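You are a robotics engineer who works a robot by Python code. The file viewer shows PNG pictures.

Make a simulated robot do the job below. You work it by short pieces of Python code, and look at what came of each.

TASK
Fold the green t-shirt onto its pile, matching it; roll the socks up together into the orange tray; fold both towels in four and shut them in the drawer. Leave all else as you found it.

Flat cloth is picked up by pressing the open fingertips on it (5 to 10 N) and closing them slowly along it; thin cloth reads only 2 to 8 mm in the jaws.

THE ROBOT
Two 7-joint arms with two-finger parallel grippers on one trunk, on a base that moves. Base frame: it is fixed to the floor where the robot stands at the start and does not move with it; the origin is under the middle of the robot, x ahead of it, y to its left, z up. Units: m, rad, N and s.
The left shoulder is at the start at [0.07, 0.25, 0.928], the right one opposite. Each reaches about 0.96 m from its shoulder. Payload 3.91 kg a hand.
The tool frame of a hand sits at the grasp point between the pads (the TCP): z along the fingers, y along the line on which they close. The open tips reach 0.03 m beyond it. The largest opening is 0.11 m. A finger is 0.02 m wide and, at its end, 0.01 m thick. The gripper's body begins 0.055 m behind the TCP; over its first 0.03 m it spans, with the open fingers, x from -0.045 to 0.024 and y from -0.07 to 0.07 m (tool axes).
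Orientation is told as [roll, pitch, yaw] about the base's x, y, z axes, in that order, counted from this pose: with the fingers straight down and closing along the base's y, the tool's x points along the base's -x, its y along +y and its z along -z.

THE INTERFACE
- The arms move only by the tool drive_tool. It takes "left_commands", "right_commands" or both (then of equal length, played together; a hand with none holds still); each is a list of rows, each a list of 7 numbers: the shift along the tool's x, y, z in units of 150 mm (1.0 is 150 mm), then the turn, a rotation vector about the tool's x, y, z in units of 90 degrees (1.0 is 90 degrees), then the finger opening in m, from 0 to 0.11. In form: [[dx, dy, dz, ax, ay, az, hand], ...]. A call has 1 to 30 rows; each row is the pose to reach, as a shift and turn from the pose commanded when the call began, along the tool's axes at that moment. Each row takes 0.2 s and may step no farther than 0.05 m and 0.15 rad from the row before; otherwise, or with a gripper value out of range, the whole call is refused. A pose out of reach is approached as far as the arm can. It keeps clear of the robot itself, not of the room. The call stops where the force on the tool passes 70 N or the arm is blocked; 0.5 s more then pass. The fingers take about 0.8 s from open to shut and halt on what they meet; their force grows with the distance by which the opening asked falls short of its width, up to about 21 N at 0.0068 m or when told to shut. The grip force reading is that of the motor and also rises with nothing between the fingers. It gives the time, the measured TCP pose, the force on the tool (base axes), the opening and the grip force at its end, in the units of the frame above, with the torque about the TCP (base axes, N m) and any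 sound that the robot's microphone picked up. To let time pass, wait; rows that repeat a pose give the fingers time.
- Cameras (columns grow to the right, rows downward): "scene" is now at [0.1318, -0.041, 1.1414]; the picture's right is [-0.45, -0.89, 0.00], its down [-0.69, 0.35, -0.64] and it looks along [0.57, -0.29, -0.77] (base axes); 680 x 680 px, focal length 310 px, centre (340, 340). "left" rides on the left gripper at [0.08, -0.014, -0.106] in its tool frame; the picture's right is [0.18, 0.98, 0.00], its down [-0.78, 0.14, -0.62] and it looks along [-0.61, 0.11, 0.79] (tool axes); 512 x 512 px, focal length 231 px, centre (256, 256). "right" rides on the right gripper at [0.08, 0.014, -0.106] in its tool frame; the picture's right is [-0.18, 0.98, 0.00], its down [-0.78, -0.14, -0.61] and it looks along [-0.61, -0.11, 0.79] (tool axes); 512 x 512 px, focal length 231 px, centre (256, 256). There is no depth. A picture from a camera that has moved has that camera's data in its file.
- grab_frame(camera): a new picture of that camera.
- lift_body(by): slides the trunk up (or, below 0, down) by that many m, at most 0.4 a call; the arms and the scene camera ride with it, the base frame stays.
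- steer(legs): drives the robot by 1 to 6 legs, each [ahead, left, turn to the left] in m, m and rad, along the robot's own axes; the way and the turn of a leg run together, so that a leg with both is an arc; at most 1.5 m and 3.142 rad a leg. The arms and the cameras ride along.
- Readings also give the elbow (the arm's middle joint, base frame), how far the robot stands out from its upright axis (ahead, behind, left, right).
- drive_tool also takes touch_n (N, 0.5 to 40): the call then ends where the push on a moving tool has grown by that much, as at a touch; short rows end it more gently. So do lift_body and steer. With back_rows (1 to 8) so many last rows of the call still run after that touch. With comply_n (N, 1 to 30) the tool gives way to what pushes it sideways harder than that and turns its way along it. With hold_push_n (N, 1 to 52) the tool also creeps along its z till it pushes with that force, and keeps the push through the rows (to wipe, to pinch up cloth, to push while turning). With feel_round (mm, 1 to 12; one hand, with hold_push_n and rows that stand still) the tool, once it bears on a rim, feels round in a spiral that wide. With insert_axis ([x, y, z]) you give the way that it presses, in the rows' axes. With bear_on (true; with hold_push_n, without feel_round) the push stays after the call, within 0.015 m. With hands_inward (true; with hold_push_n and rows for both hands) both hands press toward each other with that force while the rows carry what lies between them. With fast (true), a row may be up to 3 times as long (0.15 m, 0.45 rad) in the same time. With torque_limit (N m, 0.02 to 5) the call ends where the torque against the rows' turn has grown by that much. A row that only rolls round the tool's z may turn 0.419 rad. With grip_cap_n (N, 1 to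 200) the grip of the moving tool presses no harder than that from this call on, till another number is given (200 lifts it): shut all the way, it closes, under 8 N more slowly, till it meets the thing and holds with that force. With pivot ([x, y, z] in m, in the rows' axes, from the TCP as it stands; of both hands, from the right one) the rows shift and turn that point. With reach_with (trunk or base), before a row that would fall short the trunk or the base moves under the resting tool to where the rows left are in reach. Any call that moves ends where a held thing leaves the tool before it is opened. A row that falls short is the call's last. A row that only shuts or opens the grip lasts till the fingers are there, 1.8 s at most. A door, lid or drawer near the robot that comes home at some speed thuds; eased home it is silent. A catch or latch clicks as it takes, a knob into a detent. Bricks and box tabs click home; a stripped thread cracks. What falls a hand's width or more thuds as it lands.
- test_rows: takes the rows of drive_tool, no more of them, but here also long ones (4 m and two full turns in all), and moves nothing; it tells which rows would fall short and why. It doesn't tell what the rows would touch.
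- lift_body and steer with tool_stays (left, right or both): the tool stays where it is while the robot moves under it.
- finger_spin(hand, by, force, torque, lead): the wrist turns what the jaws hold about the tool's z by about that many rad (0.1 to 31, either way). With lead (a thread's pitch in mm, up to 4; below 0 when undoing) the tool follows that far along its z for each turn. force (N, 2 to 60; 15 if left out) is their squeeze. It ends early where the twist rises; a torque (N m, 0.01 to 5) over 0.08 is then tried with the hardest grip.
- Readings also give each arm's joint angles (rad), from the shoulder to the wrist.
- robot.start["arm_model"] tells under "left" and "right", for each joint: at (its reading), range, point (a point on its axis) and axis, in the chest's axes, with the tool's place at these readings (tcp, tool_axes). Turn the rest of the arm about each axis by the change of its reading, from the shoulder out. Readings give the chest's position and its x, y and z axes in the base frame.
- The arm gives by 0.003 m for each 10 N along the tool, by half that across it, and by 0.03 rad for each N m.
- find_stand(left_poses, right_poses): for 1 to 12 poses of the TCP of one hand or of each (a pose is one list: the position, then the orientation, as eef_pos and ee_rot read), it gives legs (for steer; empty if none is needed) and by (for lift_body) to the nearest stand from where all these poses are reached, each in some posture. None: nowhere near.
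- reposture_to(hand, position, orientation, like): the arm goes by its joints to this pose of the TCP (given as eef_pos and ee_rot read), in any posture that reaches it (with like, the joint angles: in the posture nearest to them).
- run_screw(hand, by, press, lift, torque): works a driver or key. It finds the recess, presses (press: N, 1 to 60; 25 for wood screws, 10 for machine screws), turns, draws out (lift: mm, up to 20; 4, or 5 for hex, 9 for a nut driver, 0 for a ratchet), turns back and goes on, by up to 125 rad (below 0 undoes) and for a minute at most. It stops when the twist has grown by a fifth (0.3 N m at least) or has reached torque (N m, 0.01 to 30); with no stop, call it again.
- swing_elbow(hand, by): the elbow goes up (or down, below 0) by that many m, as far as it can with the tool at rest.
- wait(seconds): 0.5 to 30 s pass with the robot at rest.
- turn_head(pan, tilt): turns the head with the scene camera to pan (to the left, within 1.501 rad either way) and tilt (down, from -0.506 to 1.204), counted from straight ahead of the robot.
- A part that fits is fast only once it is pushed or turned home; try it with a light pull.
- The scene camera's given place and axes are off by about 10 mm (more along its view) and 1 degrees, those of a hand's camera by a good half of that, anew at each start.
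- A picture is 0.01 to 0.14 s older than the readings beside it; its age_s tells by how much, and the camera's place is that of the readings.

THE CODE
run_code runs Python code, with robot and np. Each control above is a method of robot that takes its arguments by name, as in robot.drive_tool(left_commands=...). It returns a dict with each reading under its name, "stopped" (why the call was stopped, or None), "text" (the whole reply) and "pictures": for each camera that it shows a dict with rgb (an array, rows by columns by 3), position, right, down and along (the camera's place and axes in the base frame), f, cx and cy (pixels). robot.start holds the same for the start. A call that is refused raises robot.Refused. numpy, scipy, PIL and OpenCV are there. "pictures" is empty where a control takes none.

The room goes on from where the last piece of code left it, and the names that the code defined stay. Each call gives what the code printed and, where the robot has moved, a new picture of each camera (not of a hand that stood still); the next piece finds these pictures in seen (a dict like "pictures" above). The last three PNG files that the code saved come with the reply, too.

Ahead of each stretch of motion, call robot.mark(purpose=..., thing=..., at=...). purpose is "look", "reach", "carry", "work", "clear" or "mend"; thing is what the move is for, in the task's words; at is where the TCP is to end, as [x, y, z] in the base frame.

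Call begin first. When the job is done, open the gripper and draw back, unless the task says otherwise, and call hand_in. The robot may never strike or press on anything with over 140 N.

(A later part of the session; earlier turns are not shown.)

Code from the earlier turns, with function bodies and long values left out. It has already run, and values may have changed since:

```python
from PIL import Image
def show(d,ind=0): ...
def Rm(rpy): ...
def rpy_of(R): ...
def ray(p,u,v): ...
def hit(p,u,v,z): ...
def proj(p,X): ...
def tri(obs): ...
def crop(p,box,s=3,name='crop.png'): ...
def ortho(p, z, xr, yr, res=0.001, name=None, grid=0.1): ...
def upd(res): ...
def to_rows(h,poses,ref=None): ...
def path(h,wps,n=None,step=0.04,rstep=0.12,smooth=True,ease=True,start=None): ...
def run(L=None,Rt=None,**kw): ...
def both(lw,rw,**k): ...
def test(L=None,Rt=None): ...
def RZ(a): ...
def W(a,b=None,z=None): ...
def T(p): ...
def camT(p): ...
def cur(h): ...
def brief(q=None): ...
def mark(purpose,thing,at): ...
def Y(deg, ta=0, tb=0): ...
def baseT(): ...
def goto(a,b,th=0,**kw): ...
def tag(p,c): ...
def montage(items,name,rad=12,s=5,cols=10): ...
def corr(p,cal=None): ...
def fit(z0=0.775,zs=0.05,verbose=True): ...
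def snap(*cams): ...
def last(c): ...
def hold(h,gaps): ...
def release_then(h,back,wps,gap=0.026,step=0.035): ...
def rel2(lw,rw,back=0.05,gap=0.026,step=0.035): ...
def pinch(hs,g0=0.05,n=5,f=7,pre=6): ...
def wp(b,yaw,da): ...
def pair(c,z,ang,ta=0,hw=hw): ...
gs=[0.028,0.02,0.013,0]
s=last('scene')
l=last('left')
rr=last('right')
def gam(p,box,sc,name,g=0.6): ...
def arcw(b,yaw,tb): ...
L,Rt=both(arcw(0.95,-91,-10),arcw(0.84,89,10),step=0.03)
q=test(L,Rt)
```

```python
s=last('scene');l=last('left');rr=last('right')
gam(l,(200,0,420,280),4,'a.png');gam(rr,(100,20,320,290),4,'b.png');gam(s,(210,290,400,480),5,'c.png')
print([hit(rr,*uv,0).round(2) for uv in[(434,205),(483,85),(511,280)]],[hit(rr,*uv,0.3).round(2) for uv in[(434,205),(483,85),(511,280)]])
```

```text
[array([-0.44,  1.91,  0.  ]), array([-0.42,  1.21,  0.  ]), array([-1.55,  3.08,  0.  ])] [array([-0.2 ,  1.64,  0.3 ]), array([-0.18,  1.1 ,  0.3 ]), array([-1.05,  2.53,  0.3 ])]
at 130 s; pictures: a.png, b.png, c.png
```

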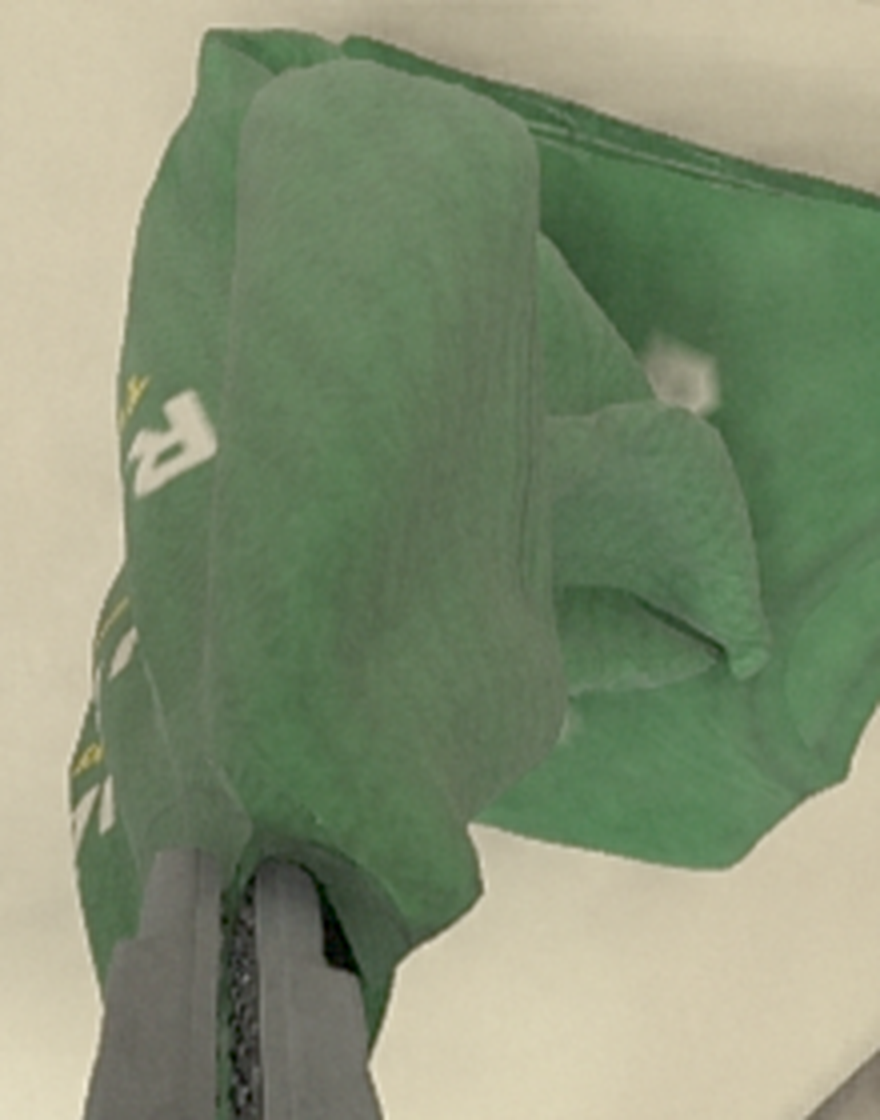

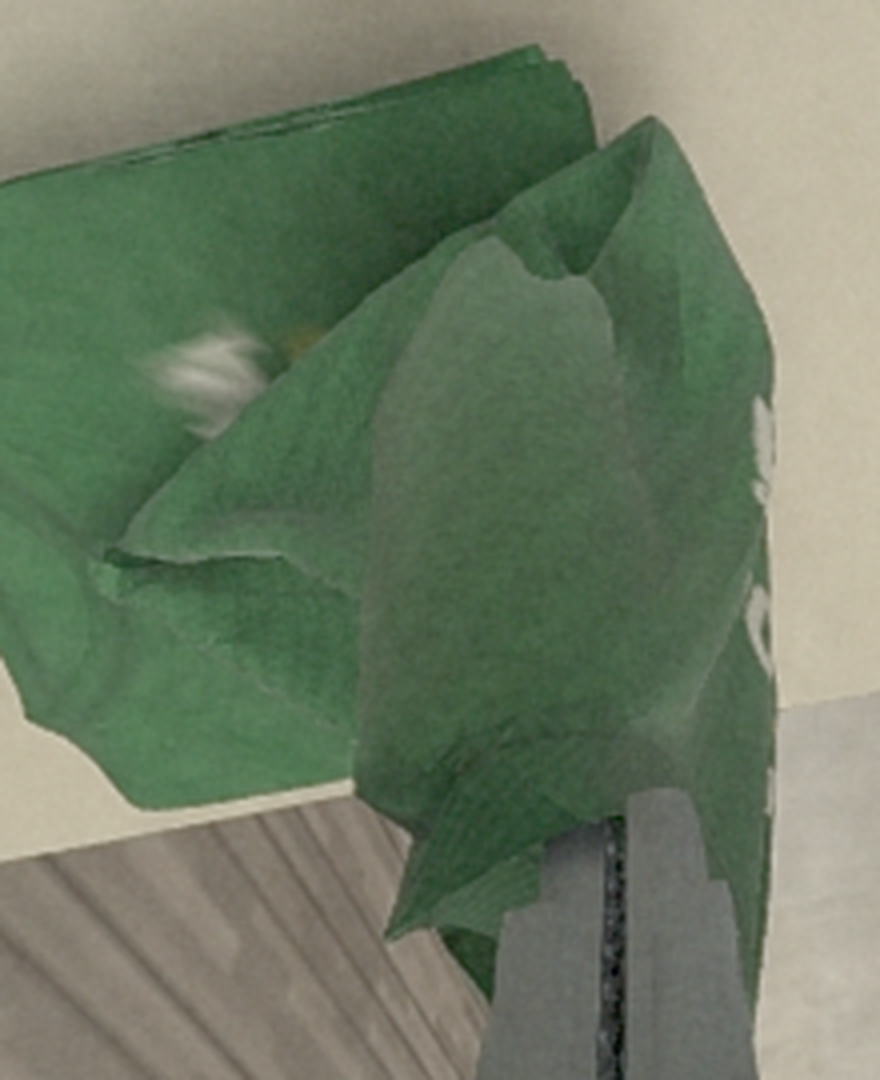

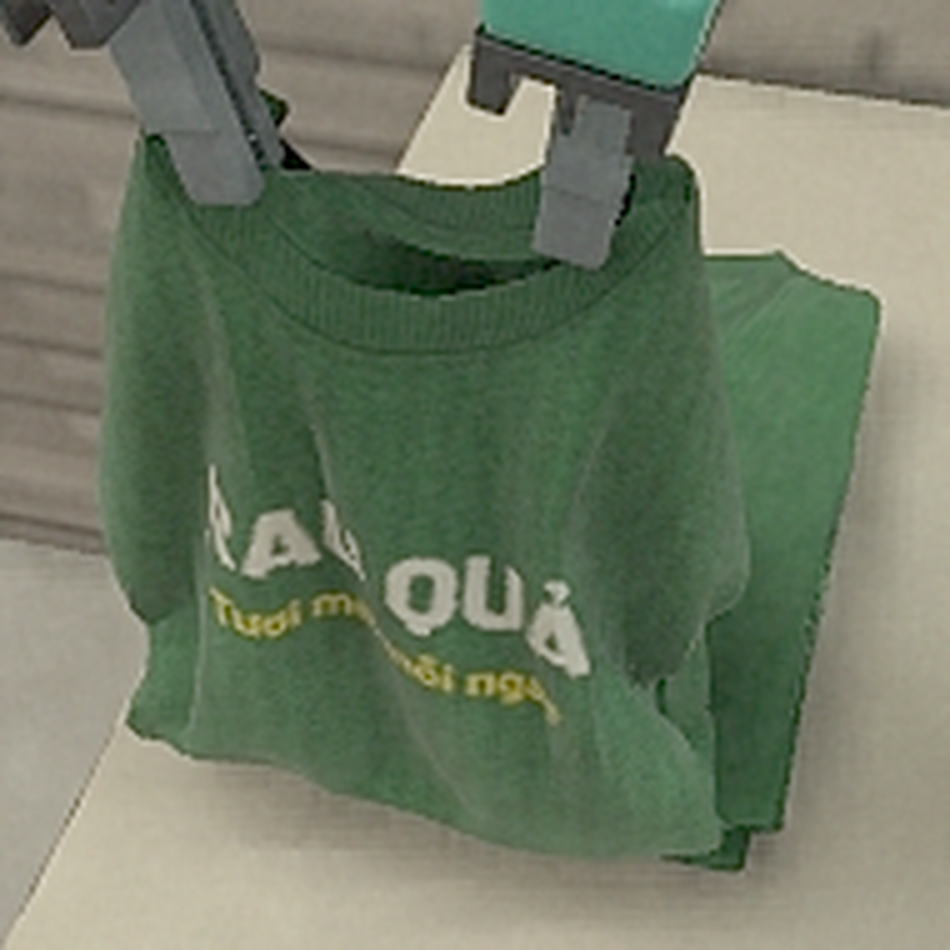

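```python
mark("mend","green t-shirt",[0.72,0.33,1.56])
upd(robot.lift_body(by=0.2));brief()
goto(0.15,0.30,0);brief()
p,R,g=cur('left');pr,Rr,_=cur('right')
L=[(p,R,0.02),(p,R,0.04),(p+[0,0.0,0.012],R,0.05)]
Rt=[(pr,Rr,0)]*3
st=(p+[0,0,0.012],R,0.05)
wl=[(p+[0,0.06,0.05],R,0.06),([0.62,0.68,1.33],Y(-90),0.08)]
wr=[([0.74,0.30,1.57],Y(90),0)]
n=max(len(path('left',wl,start=st,step=0.03)),len(path('right',wr,step=0.03)))
L+=path('left',wl,start=st,n=n);Rt+=path('right',wr,n=n)
q=test(L,Rt)
if 'every row' in q['text']:
    run(L,Rt);brief()
```

```text
t 133.1 stopped None baseT [0.183 0.731] 0.116 chestz 1.4271
  left [0.6305 0.95   1.3993] [-0.002 -0.176 -1.589] F [ 0.5 -0.3 -1.4] gap 0.004 gf 20.6 elb [0.46 1.3  1.5 ]
  right [0.6285 0.8391 1.3978] [ 0.    -0.178  1.551] F [-0.   0.4  0.5] gap 0.0014 gf 20.8 elb [0.67 0.44 1.54]
t 136.4 stopped None baseT [0.148 0.298] -0.007 chestz 1.4271
  left [0.619  0.4605 1.4006] [ 0.004 -0.169 -1.708] F [ 0.3 -0.5 -1.3] gap 0.004 gf 21.5 elb [0.49 0.83 1.5 ]
  right [0.6037 0.3514 1.3988] [-0.    -0.18   1.432] F [-0.   0.3 -0.2] gap 0.0014 gf 21.0 elb [ 0.59 -0.05  1.54]
every row is in reach
t 141.0 stopped None baseT [0.148 0.298] -0.007 chestz 1.4277
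  left [0.6197 0.6811 1.3288] [-0.003 -0.004 -1.572] F [ 0.9 -0.2  0. ] gap 0.0803 gf 0.1 elb [0.35 0.92 1.45]
  right [0.7402 0.3018 1.5696] [-0.002  0.002  1.574] F [ 0.2  0.5 -0.8] gap 0.0014 gf 21.2 elb [ 0.55 -0.    1.65]
  >> left joints allow a turn about the tool's z of: [2.094, -3.665]
  >> right joints allow a turn about the tool's z of: [3.84, -2.443]
at 141 s; pictures: scene, right, left
```

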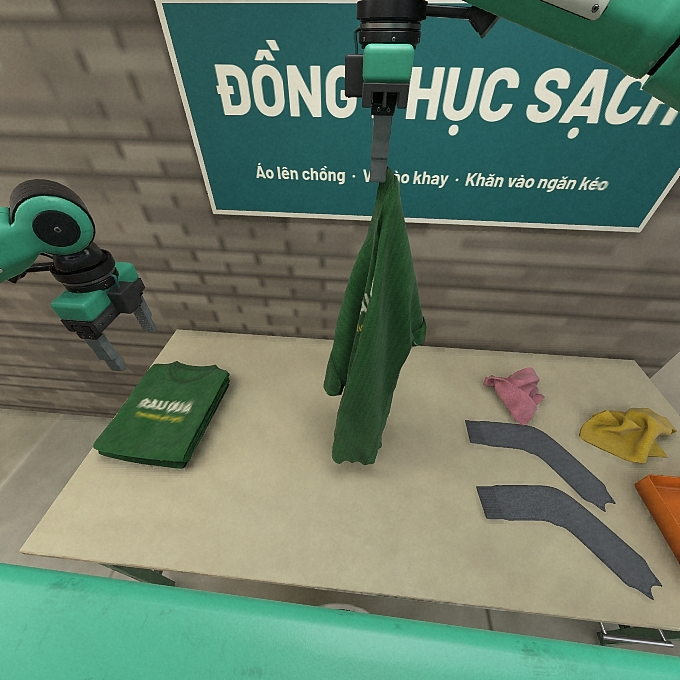

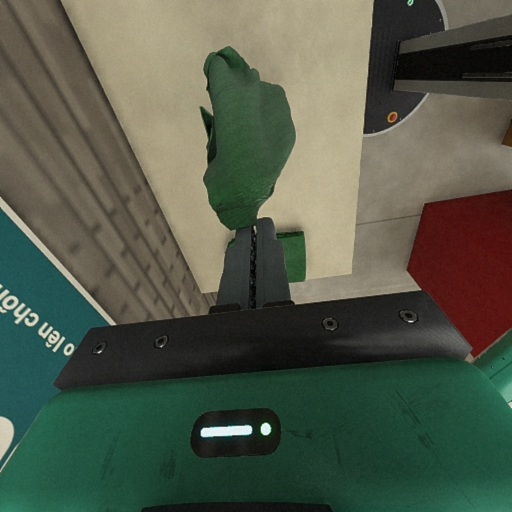

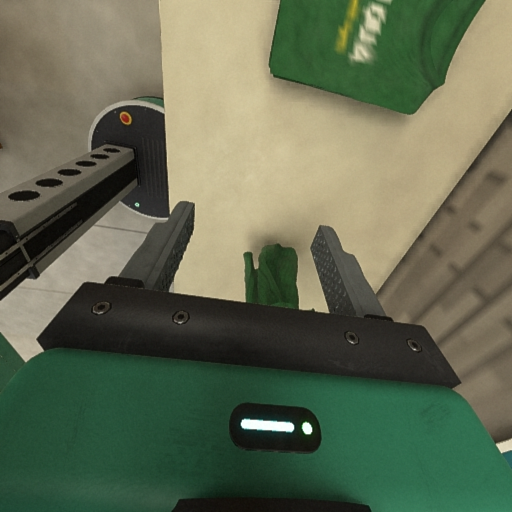

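```python
s=last('scene');l=last('left');rr=last('right')
gam(s,(305,165,445,325),7,'a.png',0.55);gam(s,(305,310,445,475),7,'b.png',0.55);gam(rr,(180,30,320,240),5,'c.png')
```

```text
at 141 s; pictures: a.png, b.png, c.png
```

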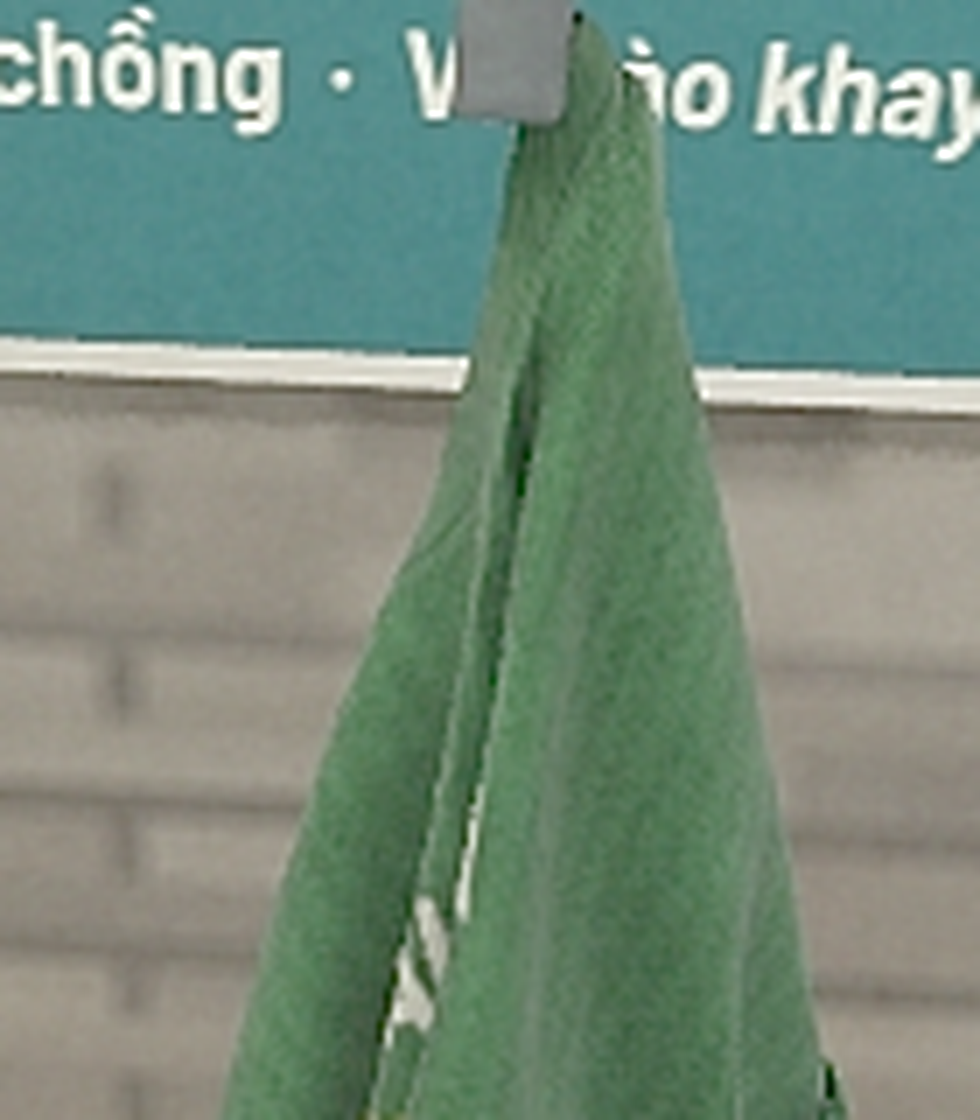

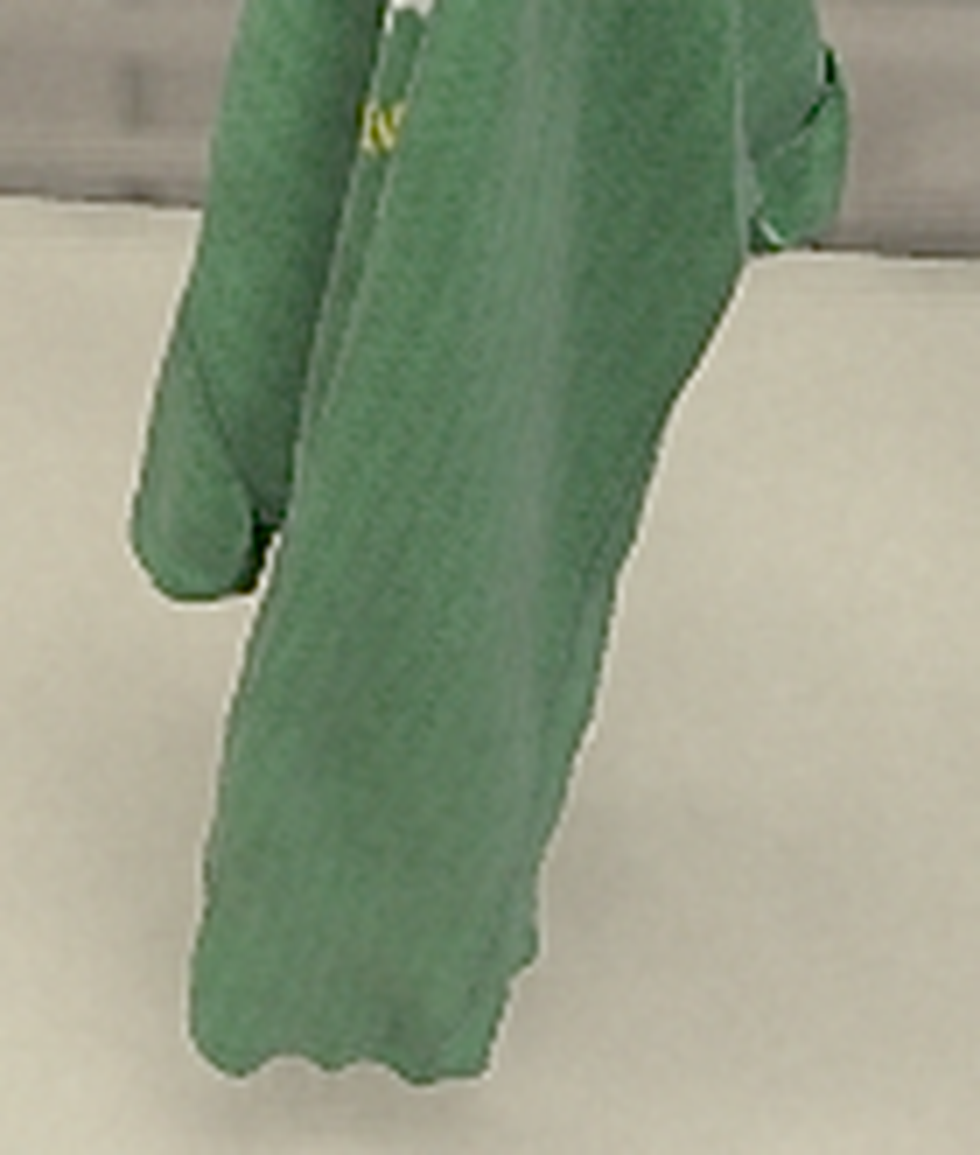

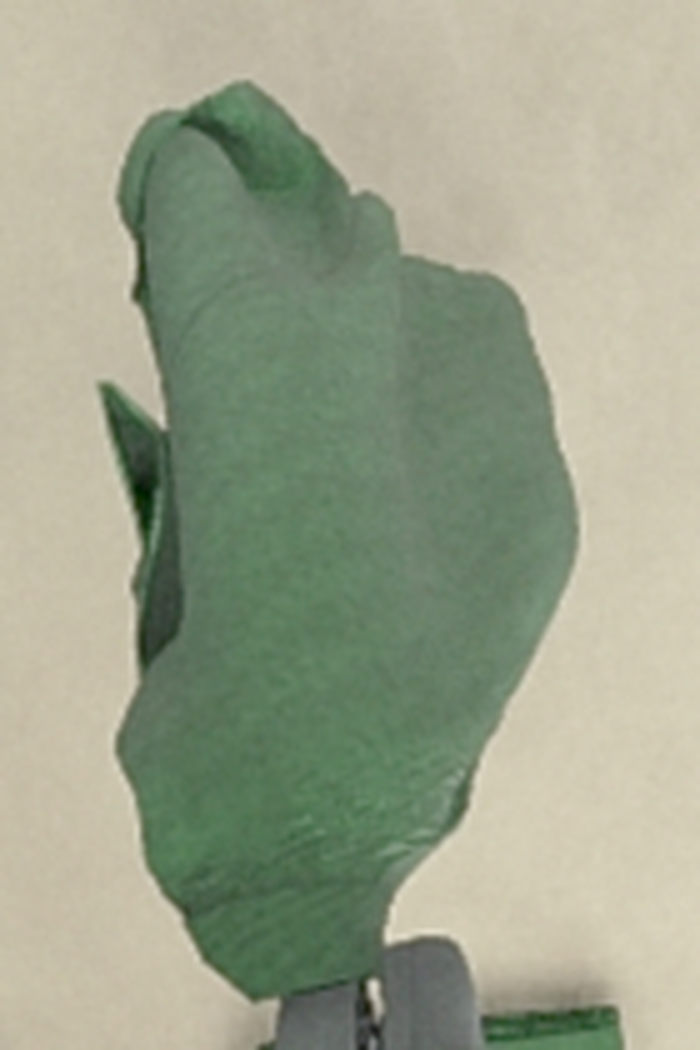

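```python
for a in (0.70,0.74,0.78):
    for uv in[(331,395),(333,360),(421,345)]:
        o,d=ray(s,*uv);print(uv,(o+d*(a-o[0])/d[0]).round(3),end=' ')
    print()
mark("mend","green t-shirt",[0.75,0.41,1.15])
L=path('left',[([0.75,0.58,1.19],Y(-90,0,-70),0.10)],step=0.035)
q=test(L)
if 'every row' in q['text']:
    run(L);brief()
```

```text
(331, 395) [0.7   0.365 1.104] (333, 360) [0.7  0.36 1.22] (421, 345) [0.7   0.198 1.279] 
(331, 395) [0.74  0.371 1.049] (333, 360) [0.74  0.365 1.177] (421, 345) [0.74  0.188 1.241] 
(331, 395) [0.78  0.376 0.994] (333, 360) [0.78  0.37  1.133] (421, 345) [0.78  0.177 1.202] 
every row is in reach
t 144.7 stopped None baseT [0.148 0.298] -0.005 chestz 1.4271
  left [0.7504 0.5798 1.1908] [ 0.009 -1.218 -1.58 ] F [ 0.6 -0.1 -0.1] gap 0.1004 gf 0.0 elb [0.41 0.89 1.34]
  right [0.7401 0.3021 1.5697] [-0.002  0.002  1.574] F [-0.2  0.2 -1.1] gap 0.0014 gf 21.3 elb [ 0.55 -0.    1.65]
  >> left joints allow a turn about the tool's z of: [1.571, -4.712]
at 145 s; pictures: scene, left
```

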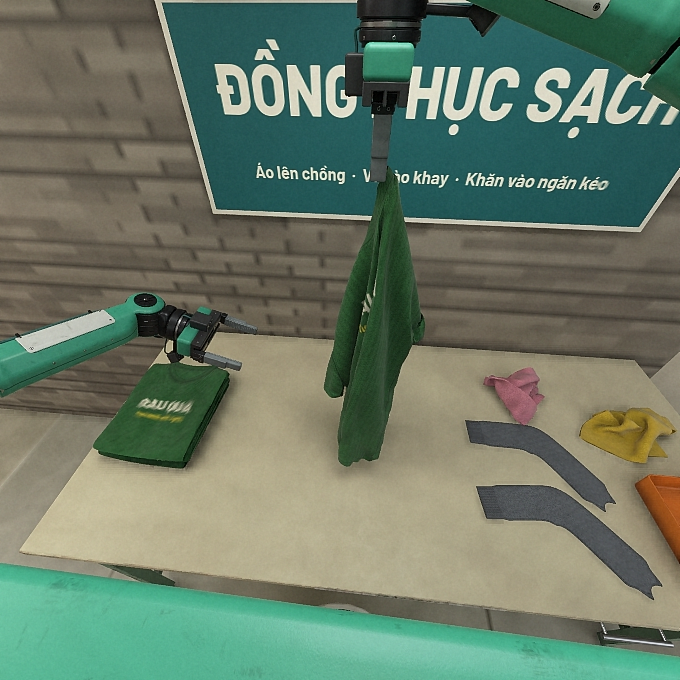

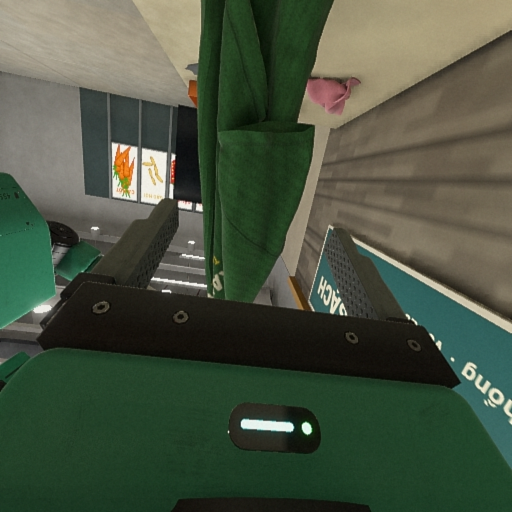

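```python
s=last('scene');l=last('left')
def gam(p,box,sc,name,g=0.6,rot=False):
    a=(255*(p['rgb']/255.)**g).astype(np.uint8);im=Image.fromarray(a).crop(box);im=im.resize((im.width*sc,im.height*sc),Image.LANCZOS)
    (im.rotate(180) if rot else im).save(name)
gam(l,(180,0,350,310),4,'a.png',0.5,True);gam(s,(310,300,400,420),9,'b.png',0.5)
for uv in[(219,131),(314,124),(265,126)]:
    o,d=ray(l,*uv)
    print(uv,[( (o+d*(b-o[1])/d[1]).round(3).tolist(), proj(s,o+d*(b-o[1])/d[1]).round(0).tolist()) for b in(0.35,0.375,0.40)])
```

```text
(219, 131) [([0.698, 0.35, 1.097], [338.0, 398.0]), ([0.7, 0.375, 1.101], [327.0, 395.0]), ([0.703, 0.4, 1.105], [316.0, 392.0])]
(314, 124) [([0.826, 0.35, 1.064], [343.0, 365.0]), ([0.82, 0.375, 1.07], [333.0, 365.0]), ([0.813, 0.4, 1.077], [323.0, 364.0])]
(265, 126) [([0.759, 0.35, 1.079], [340.0, 382.0]), ([0.757, 0.375, 1.084], [330.0, 380.0]), ([0.756, 0.4, 1.09], [319.0, 378.0])]
at 145 s; pictures: a.png, b.png
```

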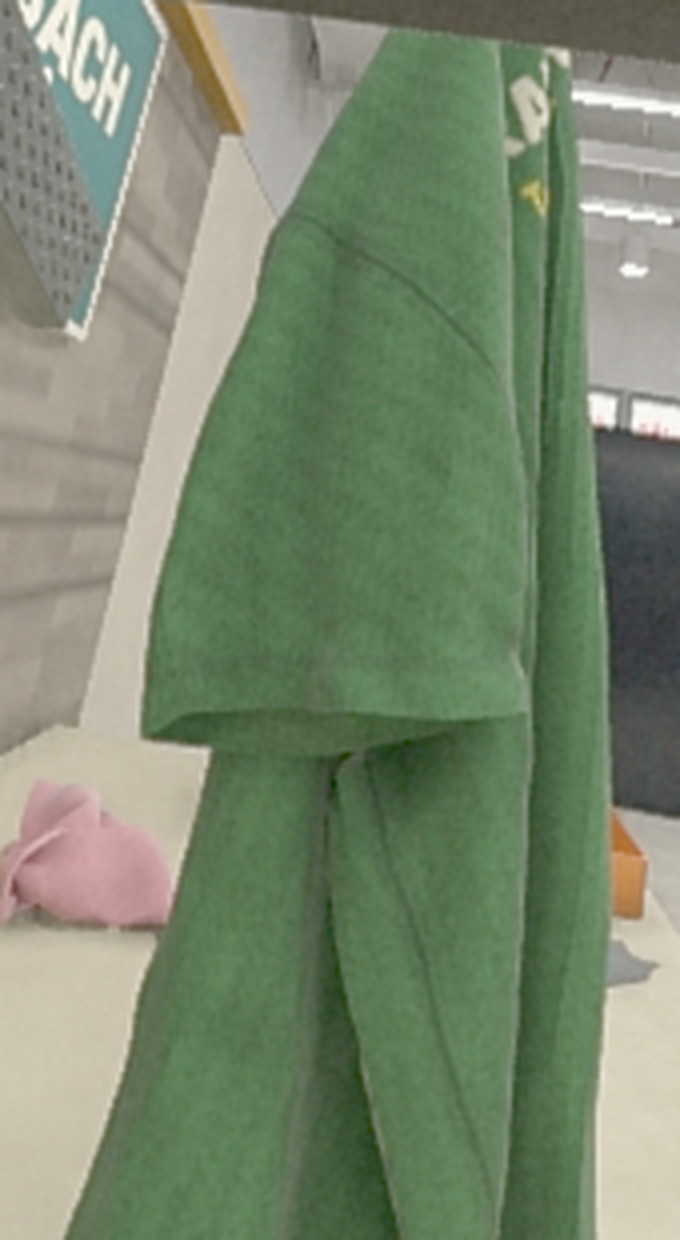

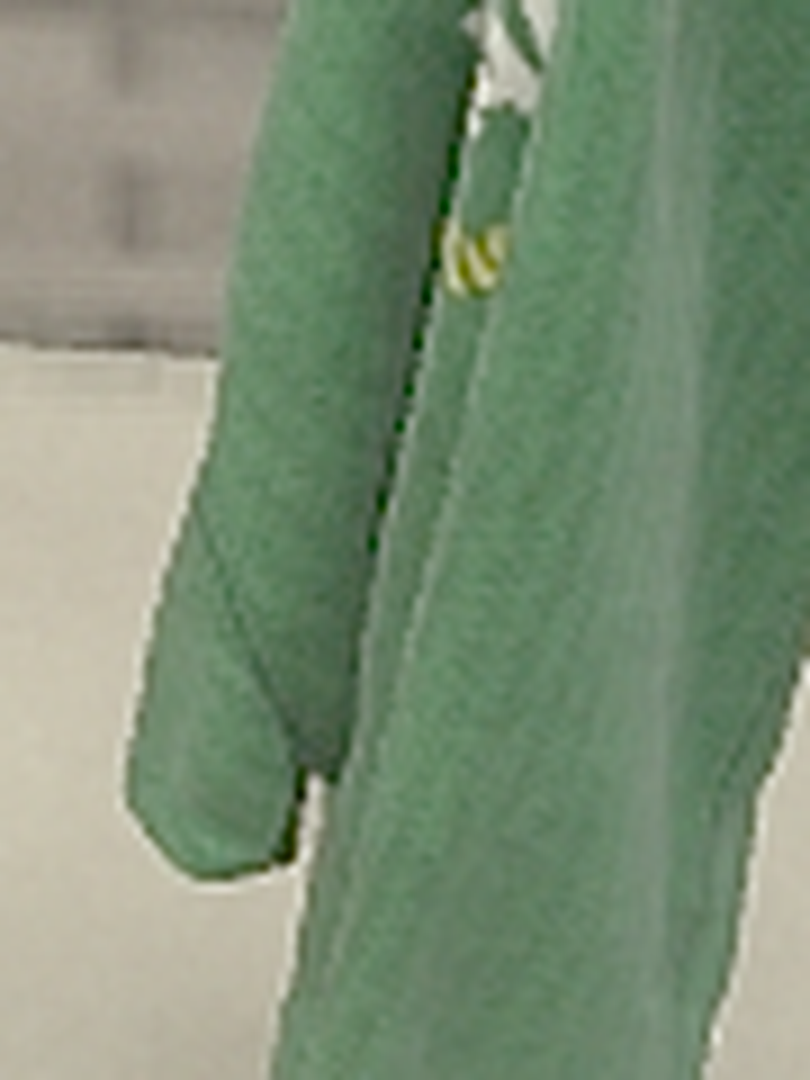

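```python
Rt=path('right',[([0.80,0.27,1.57],Y(180),0)],rstep=0.1)
q=test(None,Rt)
if 'every row' in q['text']:
    run(None,Rt);brief()
    s,l,rr=snap('scene','left','right')
    gam(l,(150,0,350,310),4,'a.png',0.5,True);gam(s,(310,160,470,470),4,'b.png',0.5)
```

```text
every row is in reach
t 149.8 stopped None baseT [0.148 0.298] -0.007 chestz 1.4274
  left [0.7503 0.5804 1.1905] [ 0.009 -1.216 -1.579] F [ 0.5 -0.3 -0.5] gap 0.1004 gf 0.0 elb [0.41 0.89 1.34]
  right [0.8002 0.2684 1.5697] [ 4.000e-03 -3.000e-03  3.138e+00] F [-0.4  0.2 -0.8] gap 0.0014 gf 21.0 elb [0.56 0.01 1.63]
  >> right joints allow a turn about the tool's z of: [5.585, -0.698]
at 151 s; pictures: scene, right, a.png, b.png
```

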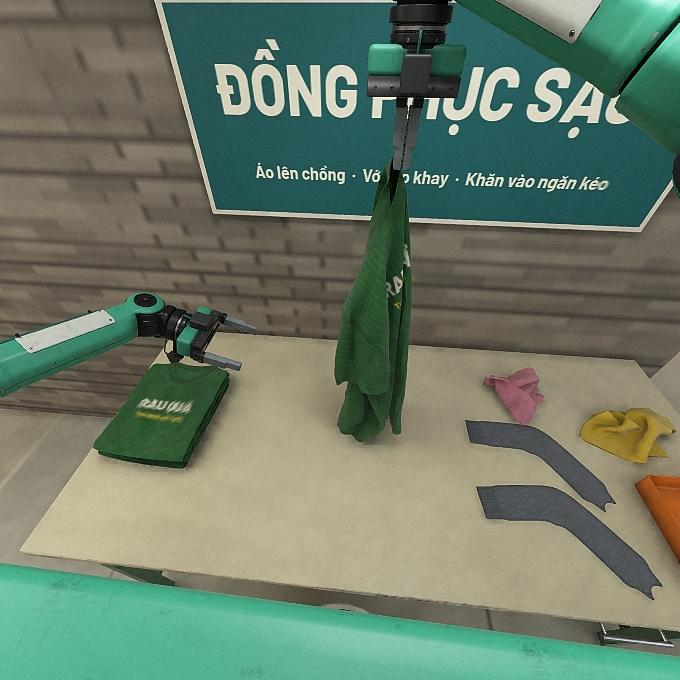

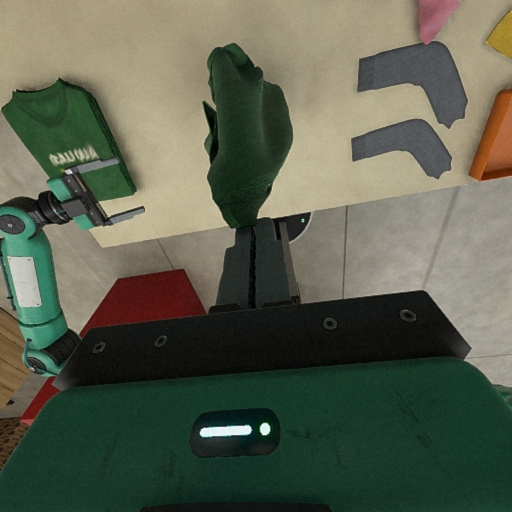

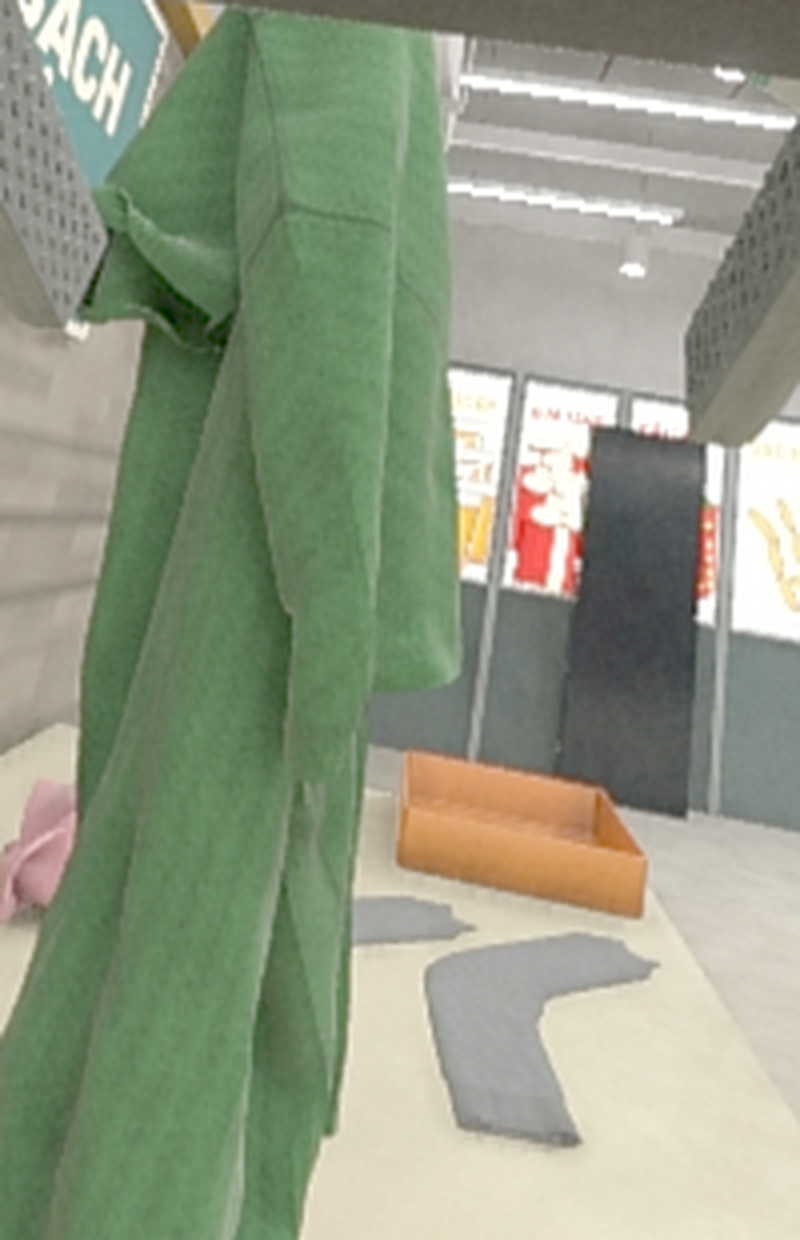

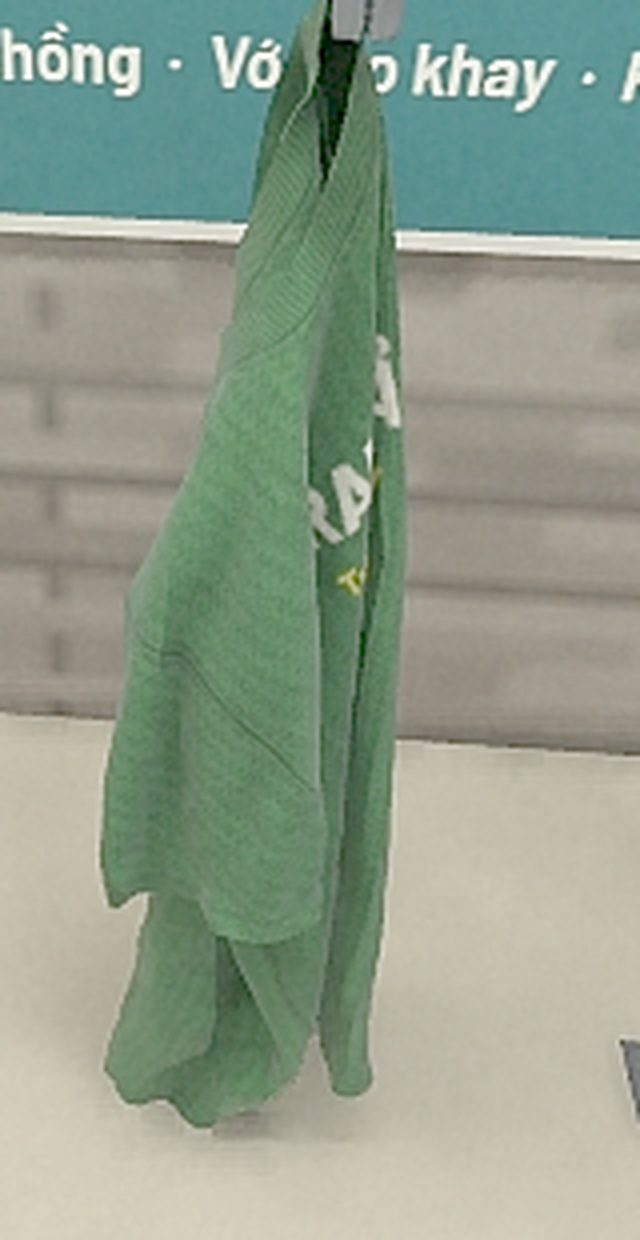

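```python
s2,l2=snap('scene','left')
print(np.abs(l2['rgb'].astype(int)-l['rgb']).mean())
s,l=s2,l2
print('junction',tri([(l,278.75,258),(s,342.5,317)]))
print('cuff top',tri([(l,269.5,115.5),(s,338.7,386.2)]))
for uv in[(252,253),(290,245),(278.75,258)]:
    o,d=ray(l,*uv);print(uv,[(o+d*(b-o[1])/d[1]).round(3) for b in(0.33,0.35)])
gam(l,(220,180,340,310),7,'a.png',0.5,True);gam(s,(325,270,405,400),8,'b.png',0.5)
```

```text
8.439622243245443
junction (array([0.80961959, 0.35441893, 1.25433139]), [array([-3.1, -5.9]), array([-1.4, -4.8])])
cuff top (array([0.76063445, 0.35333287, 1.0643401 ]), [array([-1.3, -1.8]), array([ 0.2, -1.1])])
(252, 253) [array([0.775, 0.33 , 1.269]), array([0.773, 0.35 , 1.263])]
(290, 245) [array([0.837, 0.33 , 1.245]), array([0.831, 0.35 , 1.24 ])]
(278.75, 258) [array([0.822, 0.33 , 1.271]), array([0.818, 0.35 , 1.265])]
at 152 s; pictures: a.png, b.png
```

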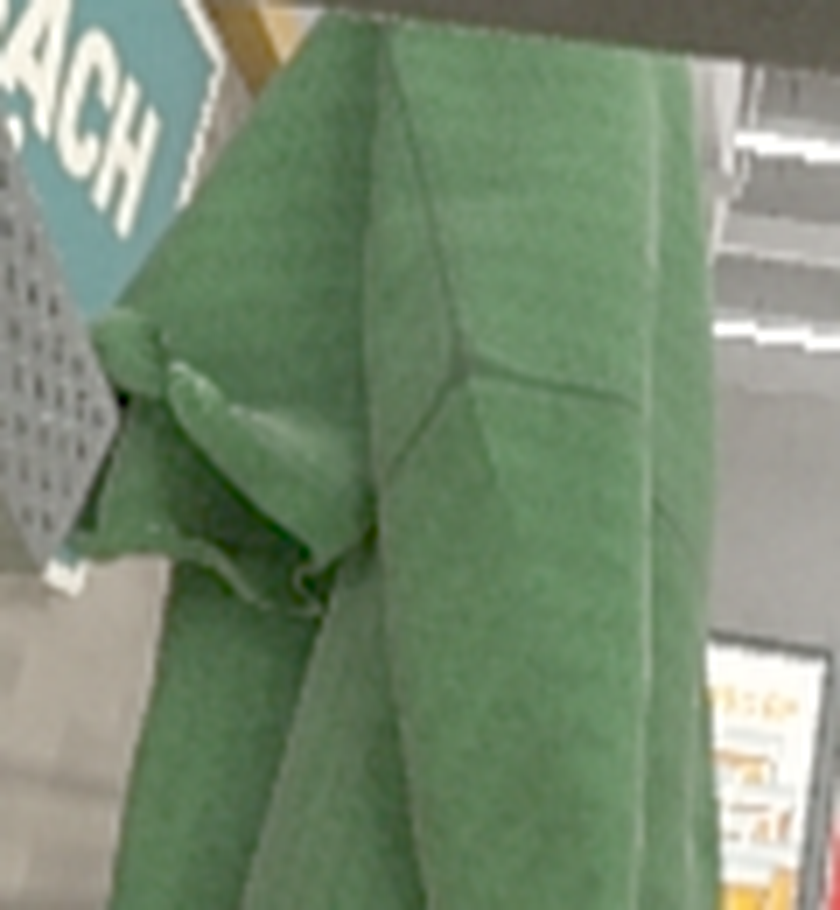

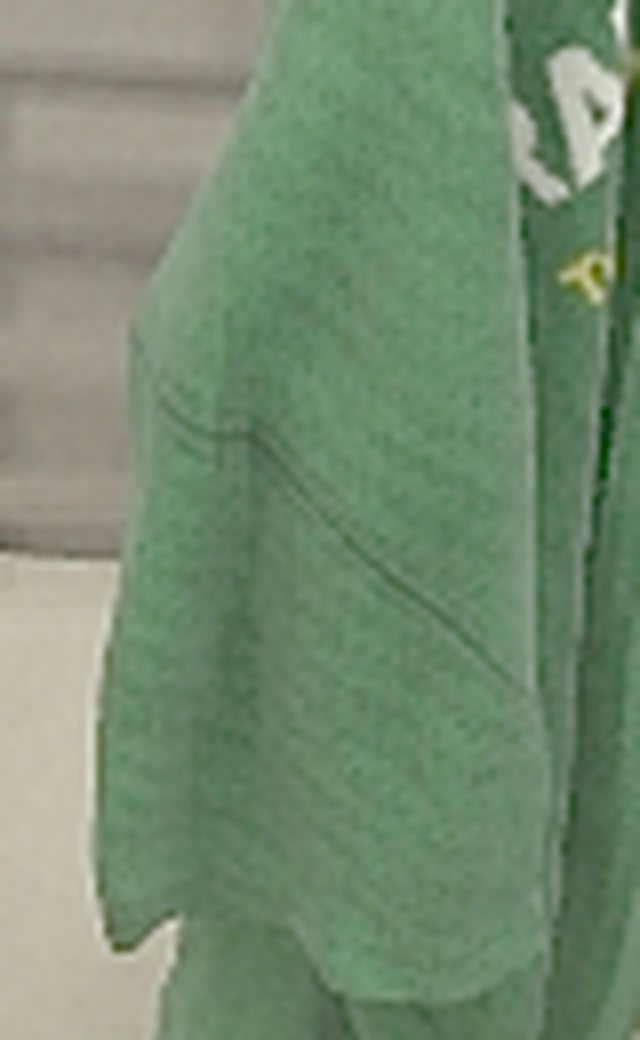

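```python
mark("mend","green t-shirt",[0.805,0.356,1.268])
L=path('left',[([0.805,0.44,1.285],Y(-90,0,-78),0.08),([0.805,0.356,1.268],None,0.08)],step=0.025)
p,R,_=L[-1];L+=[(p,R,0.08),(p,R,0.05),(p,R,0.025),(p,R,0)]
q=test(L)
if 'every row' in q['text']:
    run(L);brief()
```

```text
every row is in reach
t 166.0 stopped None baseT [0.148 0.298] -0.007 chestz 1.4276
  left [0.8055 0.3561 1.2684] [-0.004 -1.365 -1.564] F [0.5 0.3 0. ] gap 0.0036 gf 8.3 elb [0.52 0.78 1.29]
  right [0.7999 0.2677 1.5693] [ 4.000e-03 -3.000e-03  3.136e+00] F [-0.4  0.2 -1.1] gap 0.0014 gf 21.4 elb [0.56 0.01 1.63]
  >> left joints allow a turn about the tool's z of: [1.92, -4.538]
at 166 s; pictures: scene, left
```

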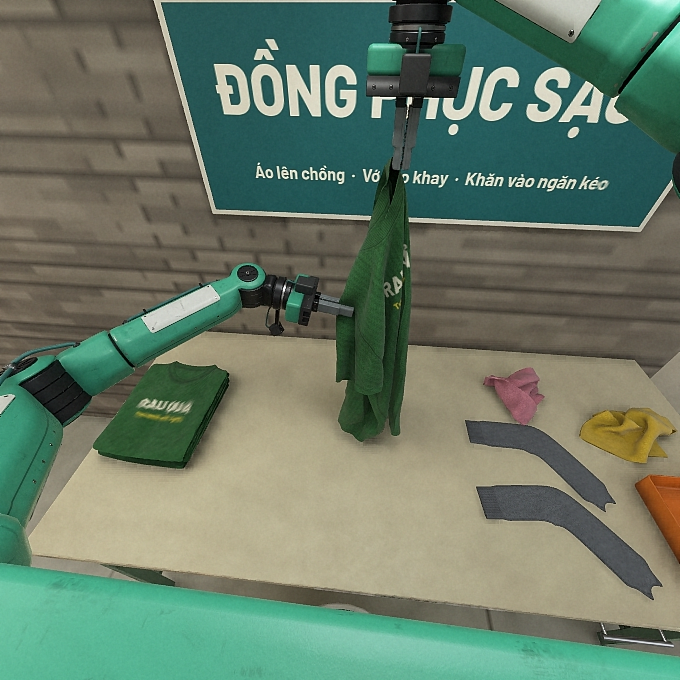

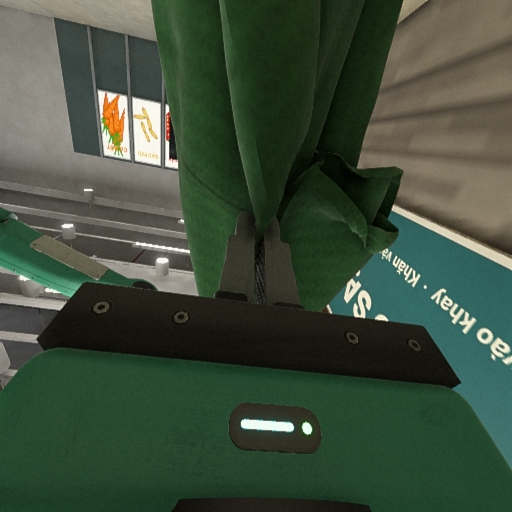

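```python
mark("mend","green t-shirt",[0.535,0.06,1.535])
wl=[([0.66,0.34,1.35],Y(-55,0,-50),0),([0.56,0.22,1.47],Y(-15,8,-30),0),([0.535,0.07,1.535],Y(0,10,-20),0)]
wr=[([0.81,0.24,1.57],Y(180),0),([0.81,0.16,1.57],Y(180),0),([0.815,0.07,1.565],Y(180),0)]
L,Rt=both(wl,wr,step=0.03,rstep=0.1)
tip=lambda x:x[0]+x[1][:,2]*0.025
print(len(L),[round(np.linalg.norm(tip(a)-tip(b)),3) for a,b in zip(L,Rt)])
q=test(L,Rt)
```

```text
22 [np.float64(0.284), np.float64(0.279), np.float64(0.276), np.float64(0.274), np.float64(0.275), np.float64(0.277), np.float64(0.281), np.float64(0.284), np.float64(0.283), np.float64(0.278), np.float64(0.274), np.float64(0.272), np.float64(0.271), np.float64(0.272), np.float64(0.275), np.float64(0.277), np.float64(0.275), np.float64(0.272), np.float64(0.272), np.float64(0.273), np.float64(0.275), np.float64(0.277)]
every row is in reach
at 166 s; pictures: scene
```

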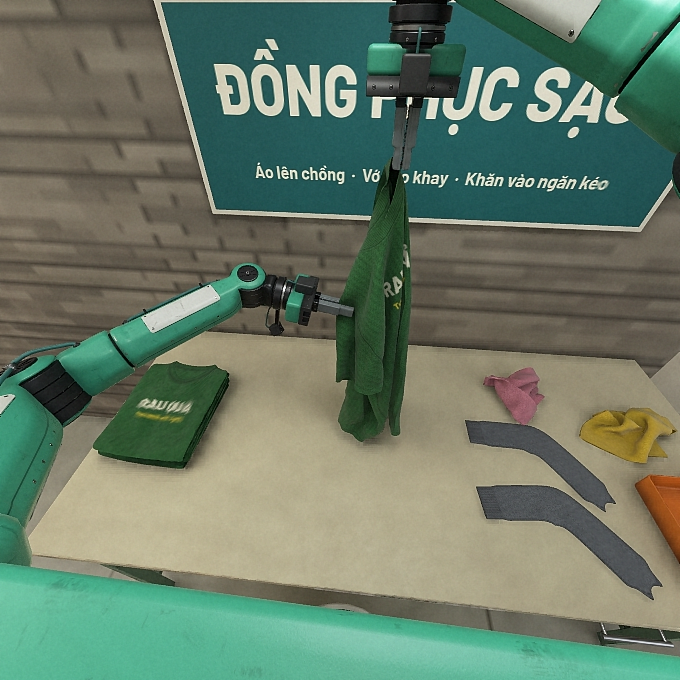

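```python
run(L,Rt);brief()
```

```text
t 170.9 stopped None baseT [0.148 0.298] -0.007 chestz 1.4272
  left [0.534  0.0679 1.5346] [-0.347 -0.168  0.029] F [ 2.2 -0.4 -0.7] gap 0.0036 gf 8.4 elb [0.46 0.5  1.74]
  right [0.8152 0.0672 1.5635] [-3.000e-03 -2.000e-03 -3.138e+00] F [-1.6  0.2 -0.9] gap 0.0014 gf 20.9 elb [ 0.53 -0.13  1.62]
  >> left joints allow a turn about the tool's z of: [4.712, -1.745]
  >> right joints allow a turn about the tool's z of: [5.76, -0.524]
at 171 s; pictures: scene, right, left
```

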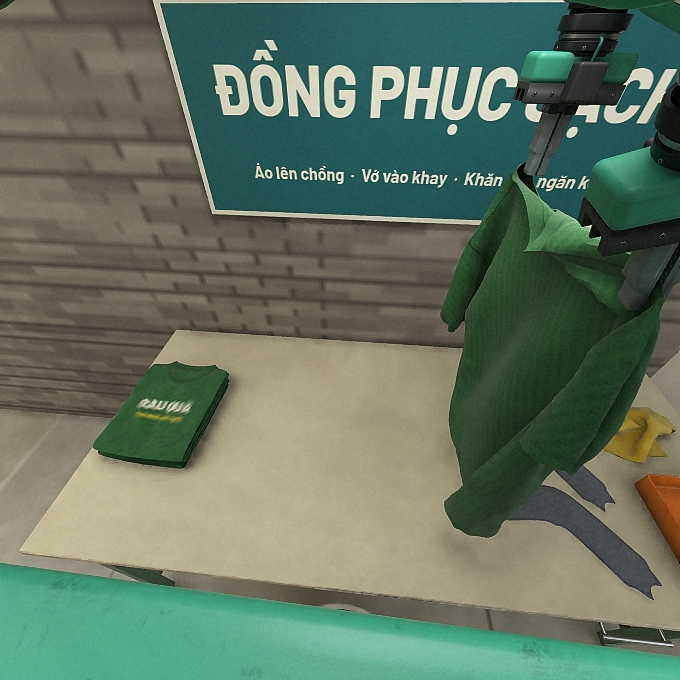

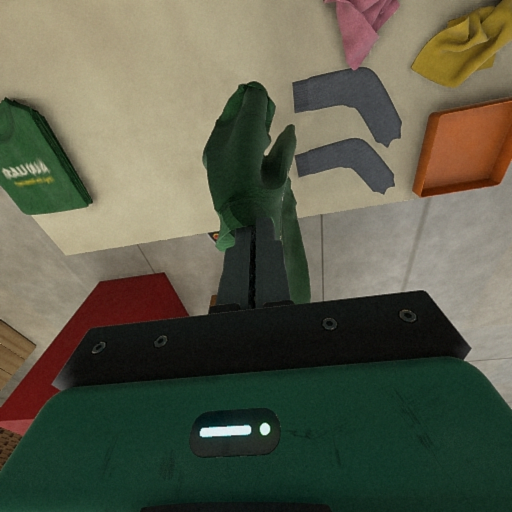

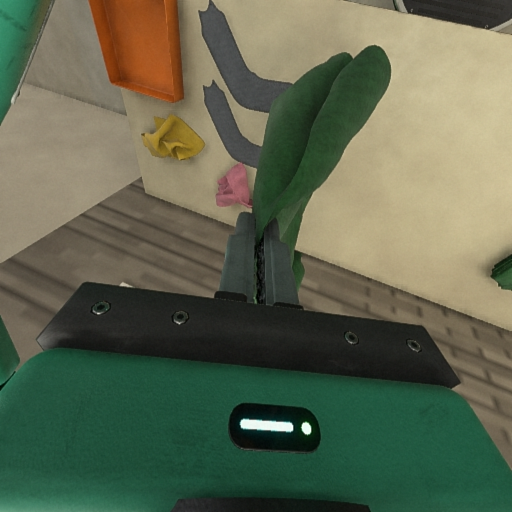

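```python
mark("mend","green t-shirt",[0.575,0.655,0.845])
wl=[([0.53,0.05,1.49],Y(0,10,-20),0),([0.535,0.10,1.45],Y(0,10,-20),0),([0.56,0.36,1.205],Y(0,10,-20),0)]
wr=[([0.806,0.05,1.52],Y(180,3),0),([0.811,0.10,1.48],Y(180,5),0),([0.836,0.36,1.235],Y(180,12,5),0)]
L,Rt=both(wl,wr,step=0.025,rstep=0.1)
q=test(L,Rt)
if 'every row' in q['text']:
    run(L,Rt);brief()
```

```text
every row is in reach
t 176.1 stopped None baseT [0.148 0.298] -0.007 chestz 1.4274
  left [0.5615 0.3609 1.2038] [-0.356 -0.171  0.025] F [ 2.1  0.  -0.5] gap 0.0036 gf 8.0 elb [0.54 0.72 1.6 ]
  right [0.8372 0.3637 1.2359] [-0.093  0.213  3.127] F [-1.6  0.6 -0.4] gap 0.0014 gf 20.9 elb [0.62 0.02 1.48]
  >> left joints allow a turn about the tool's z of: [5.236, -1.222]
  >> right joints allow a turn about the tool's z of: [5.061, -0.873]
at 176 s; pictures: scene, right, left
```

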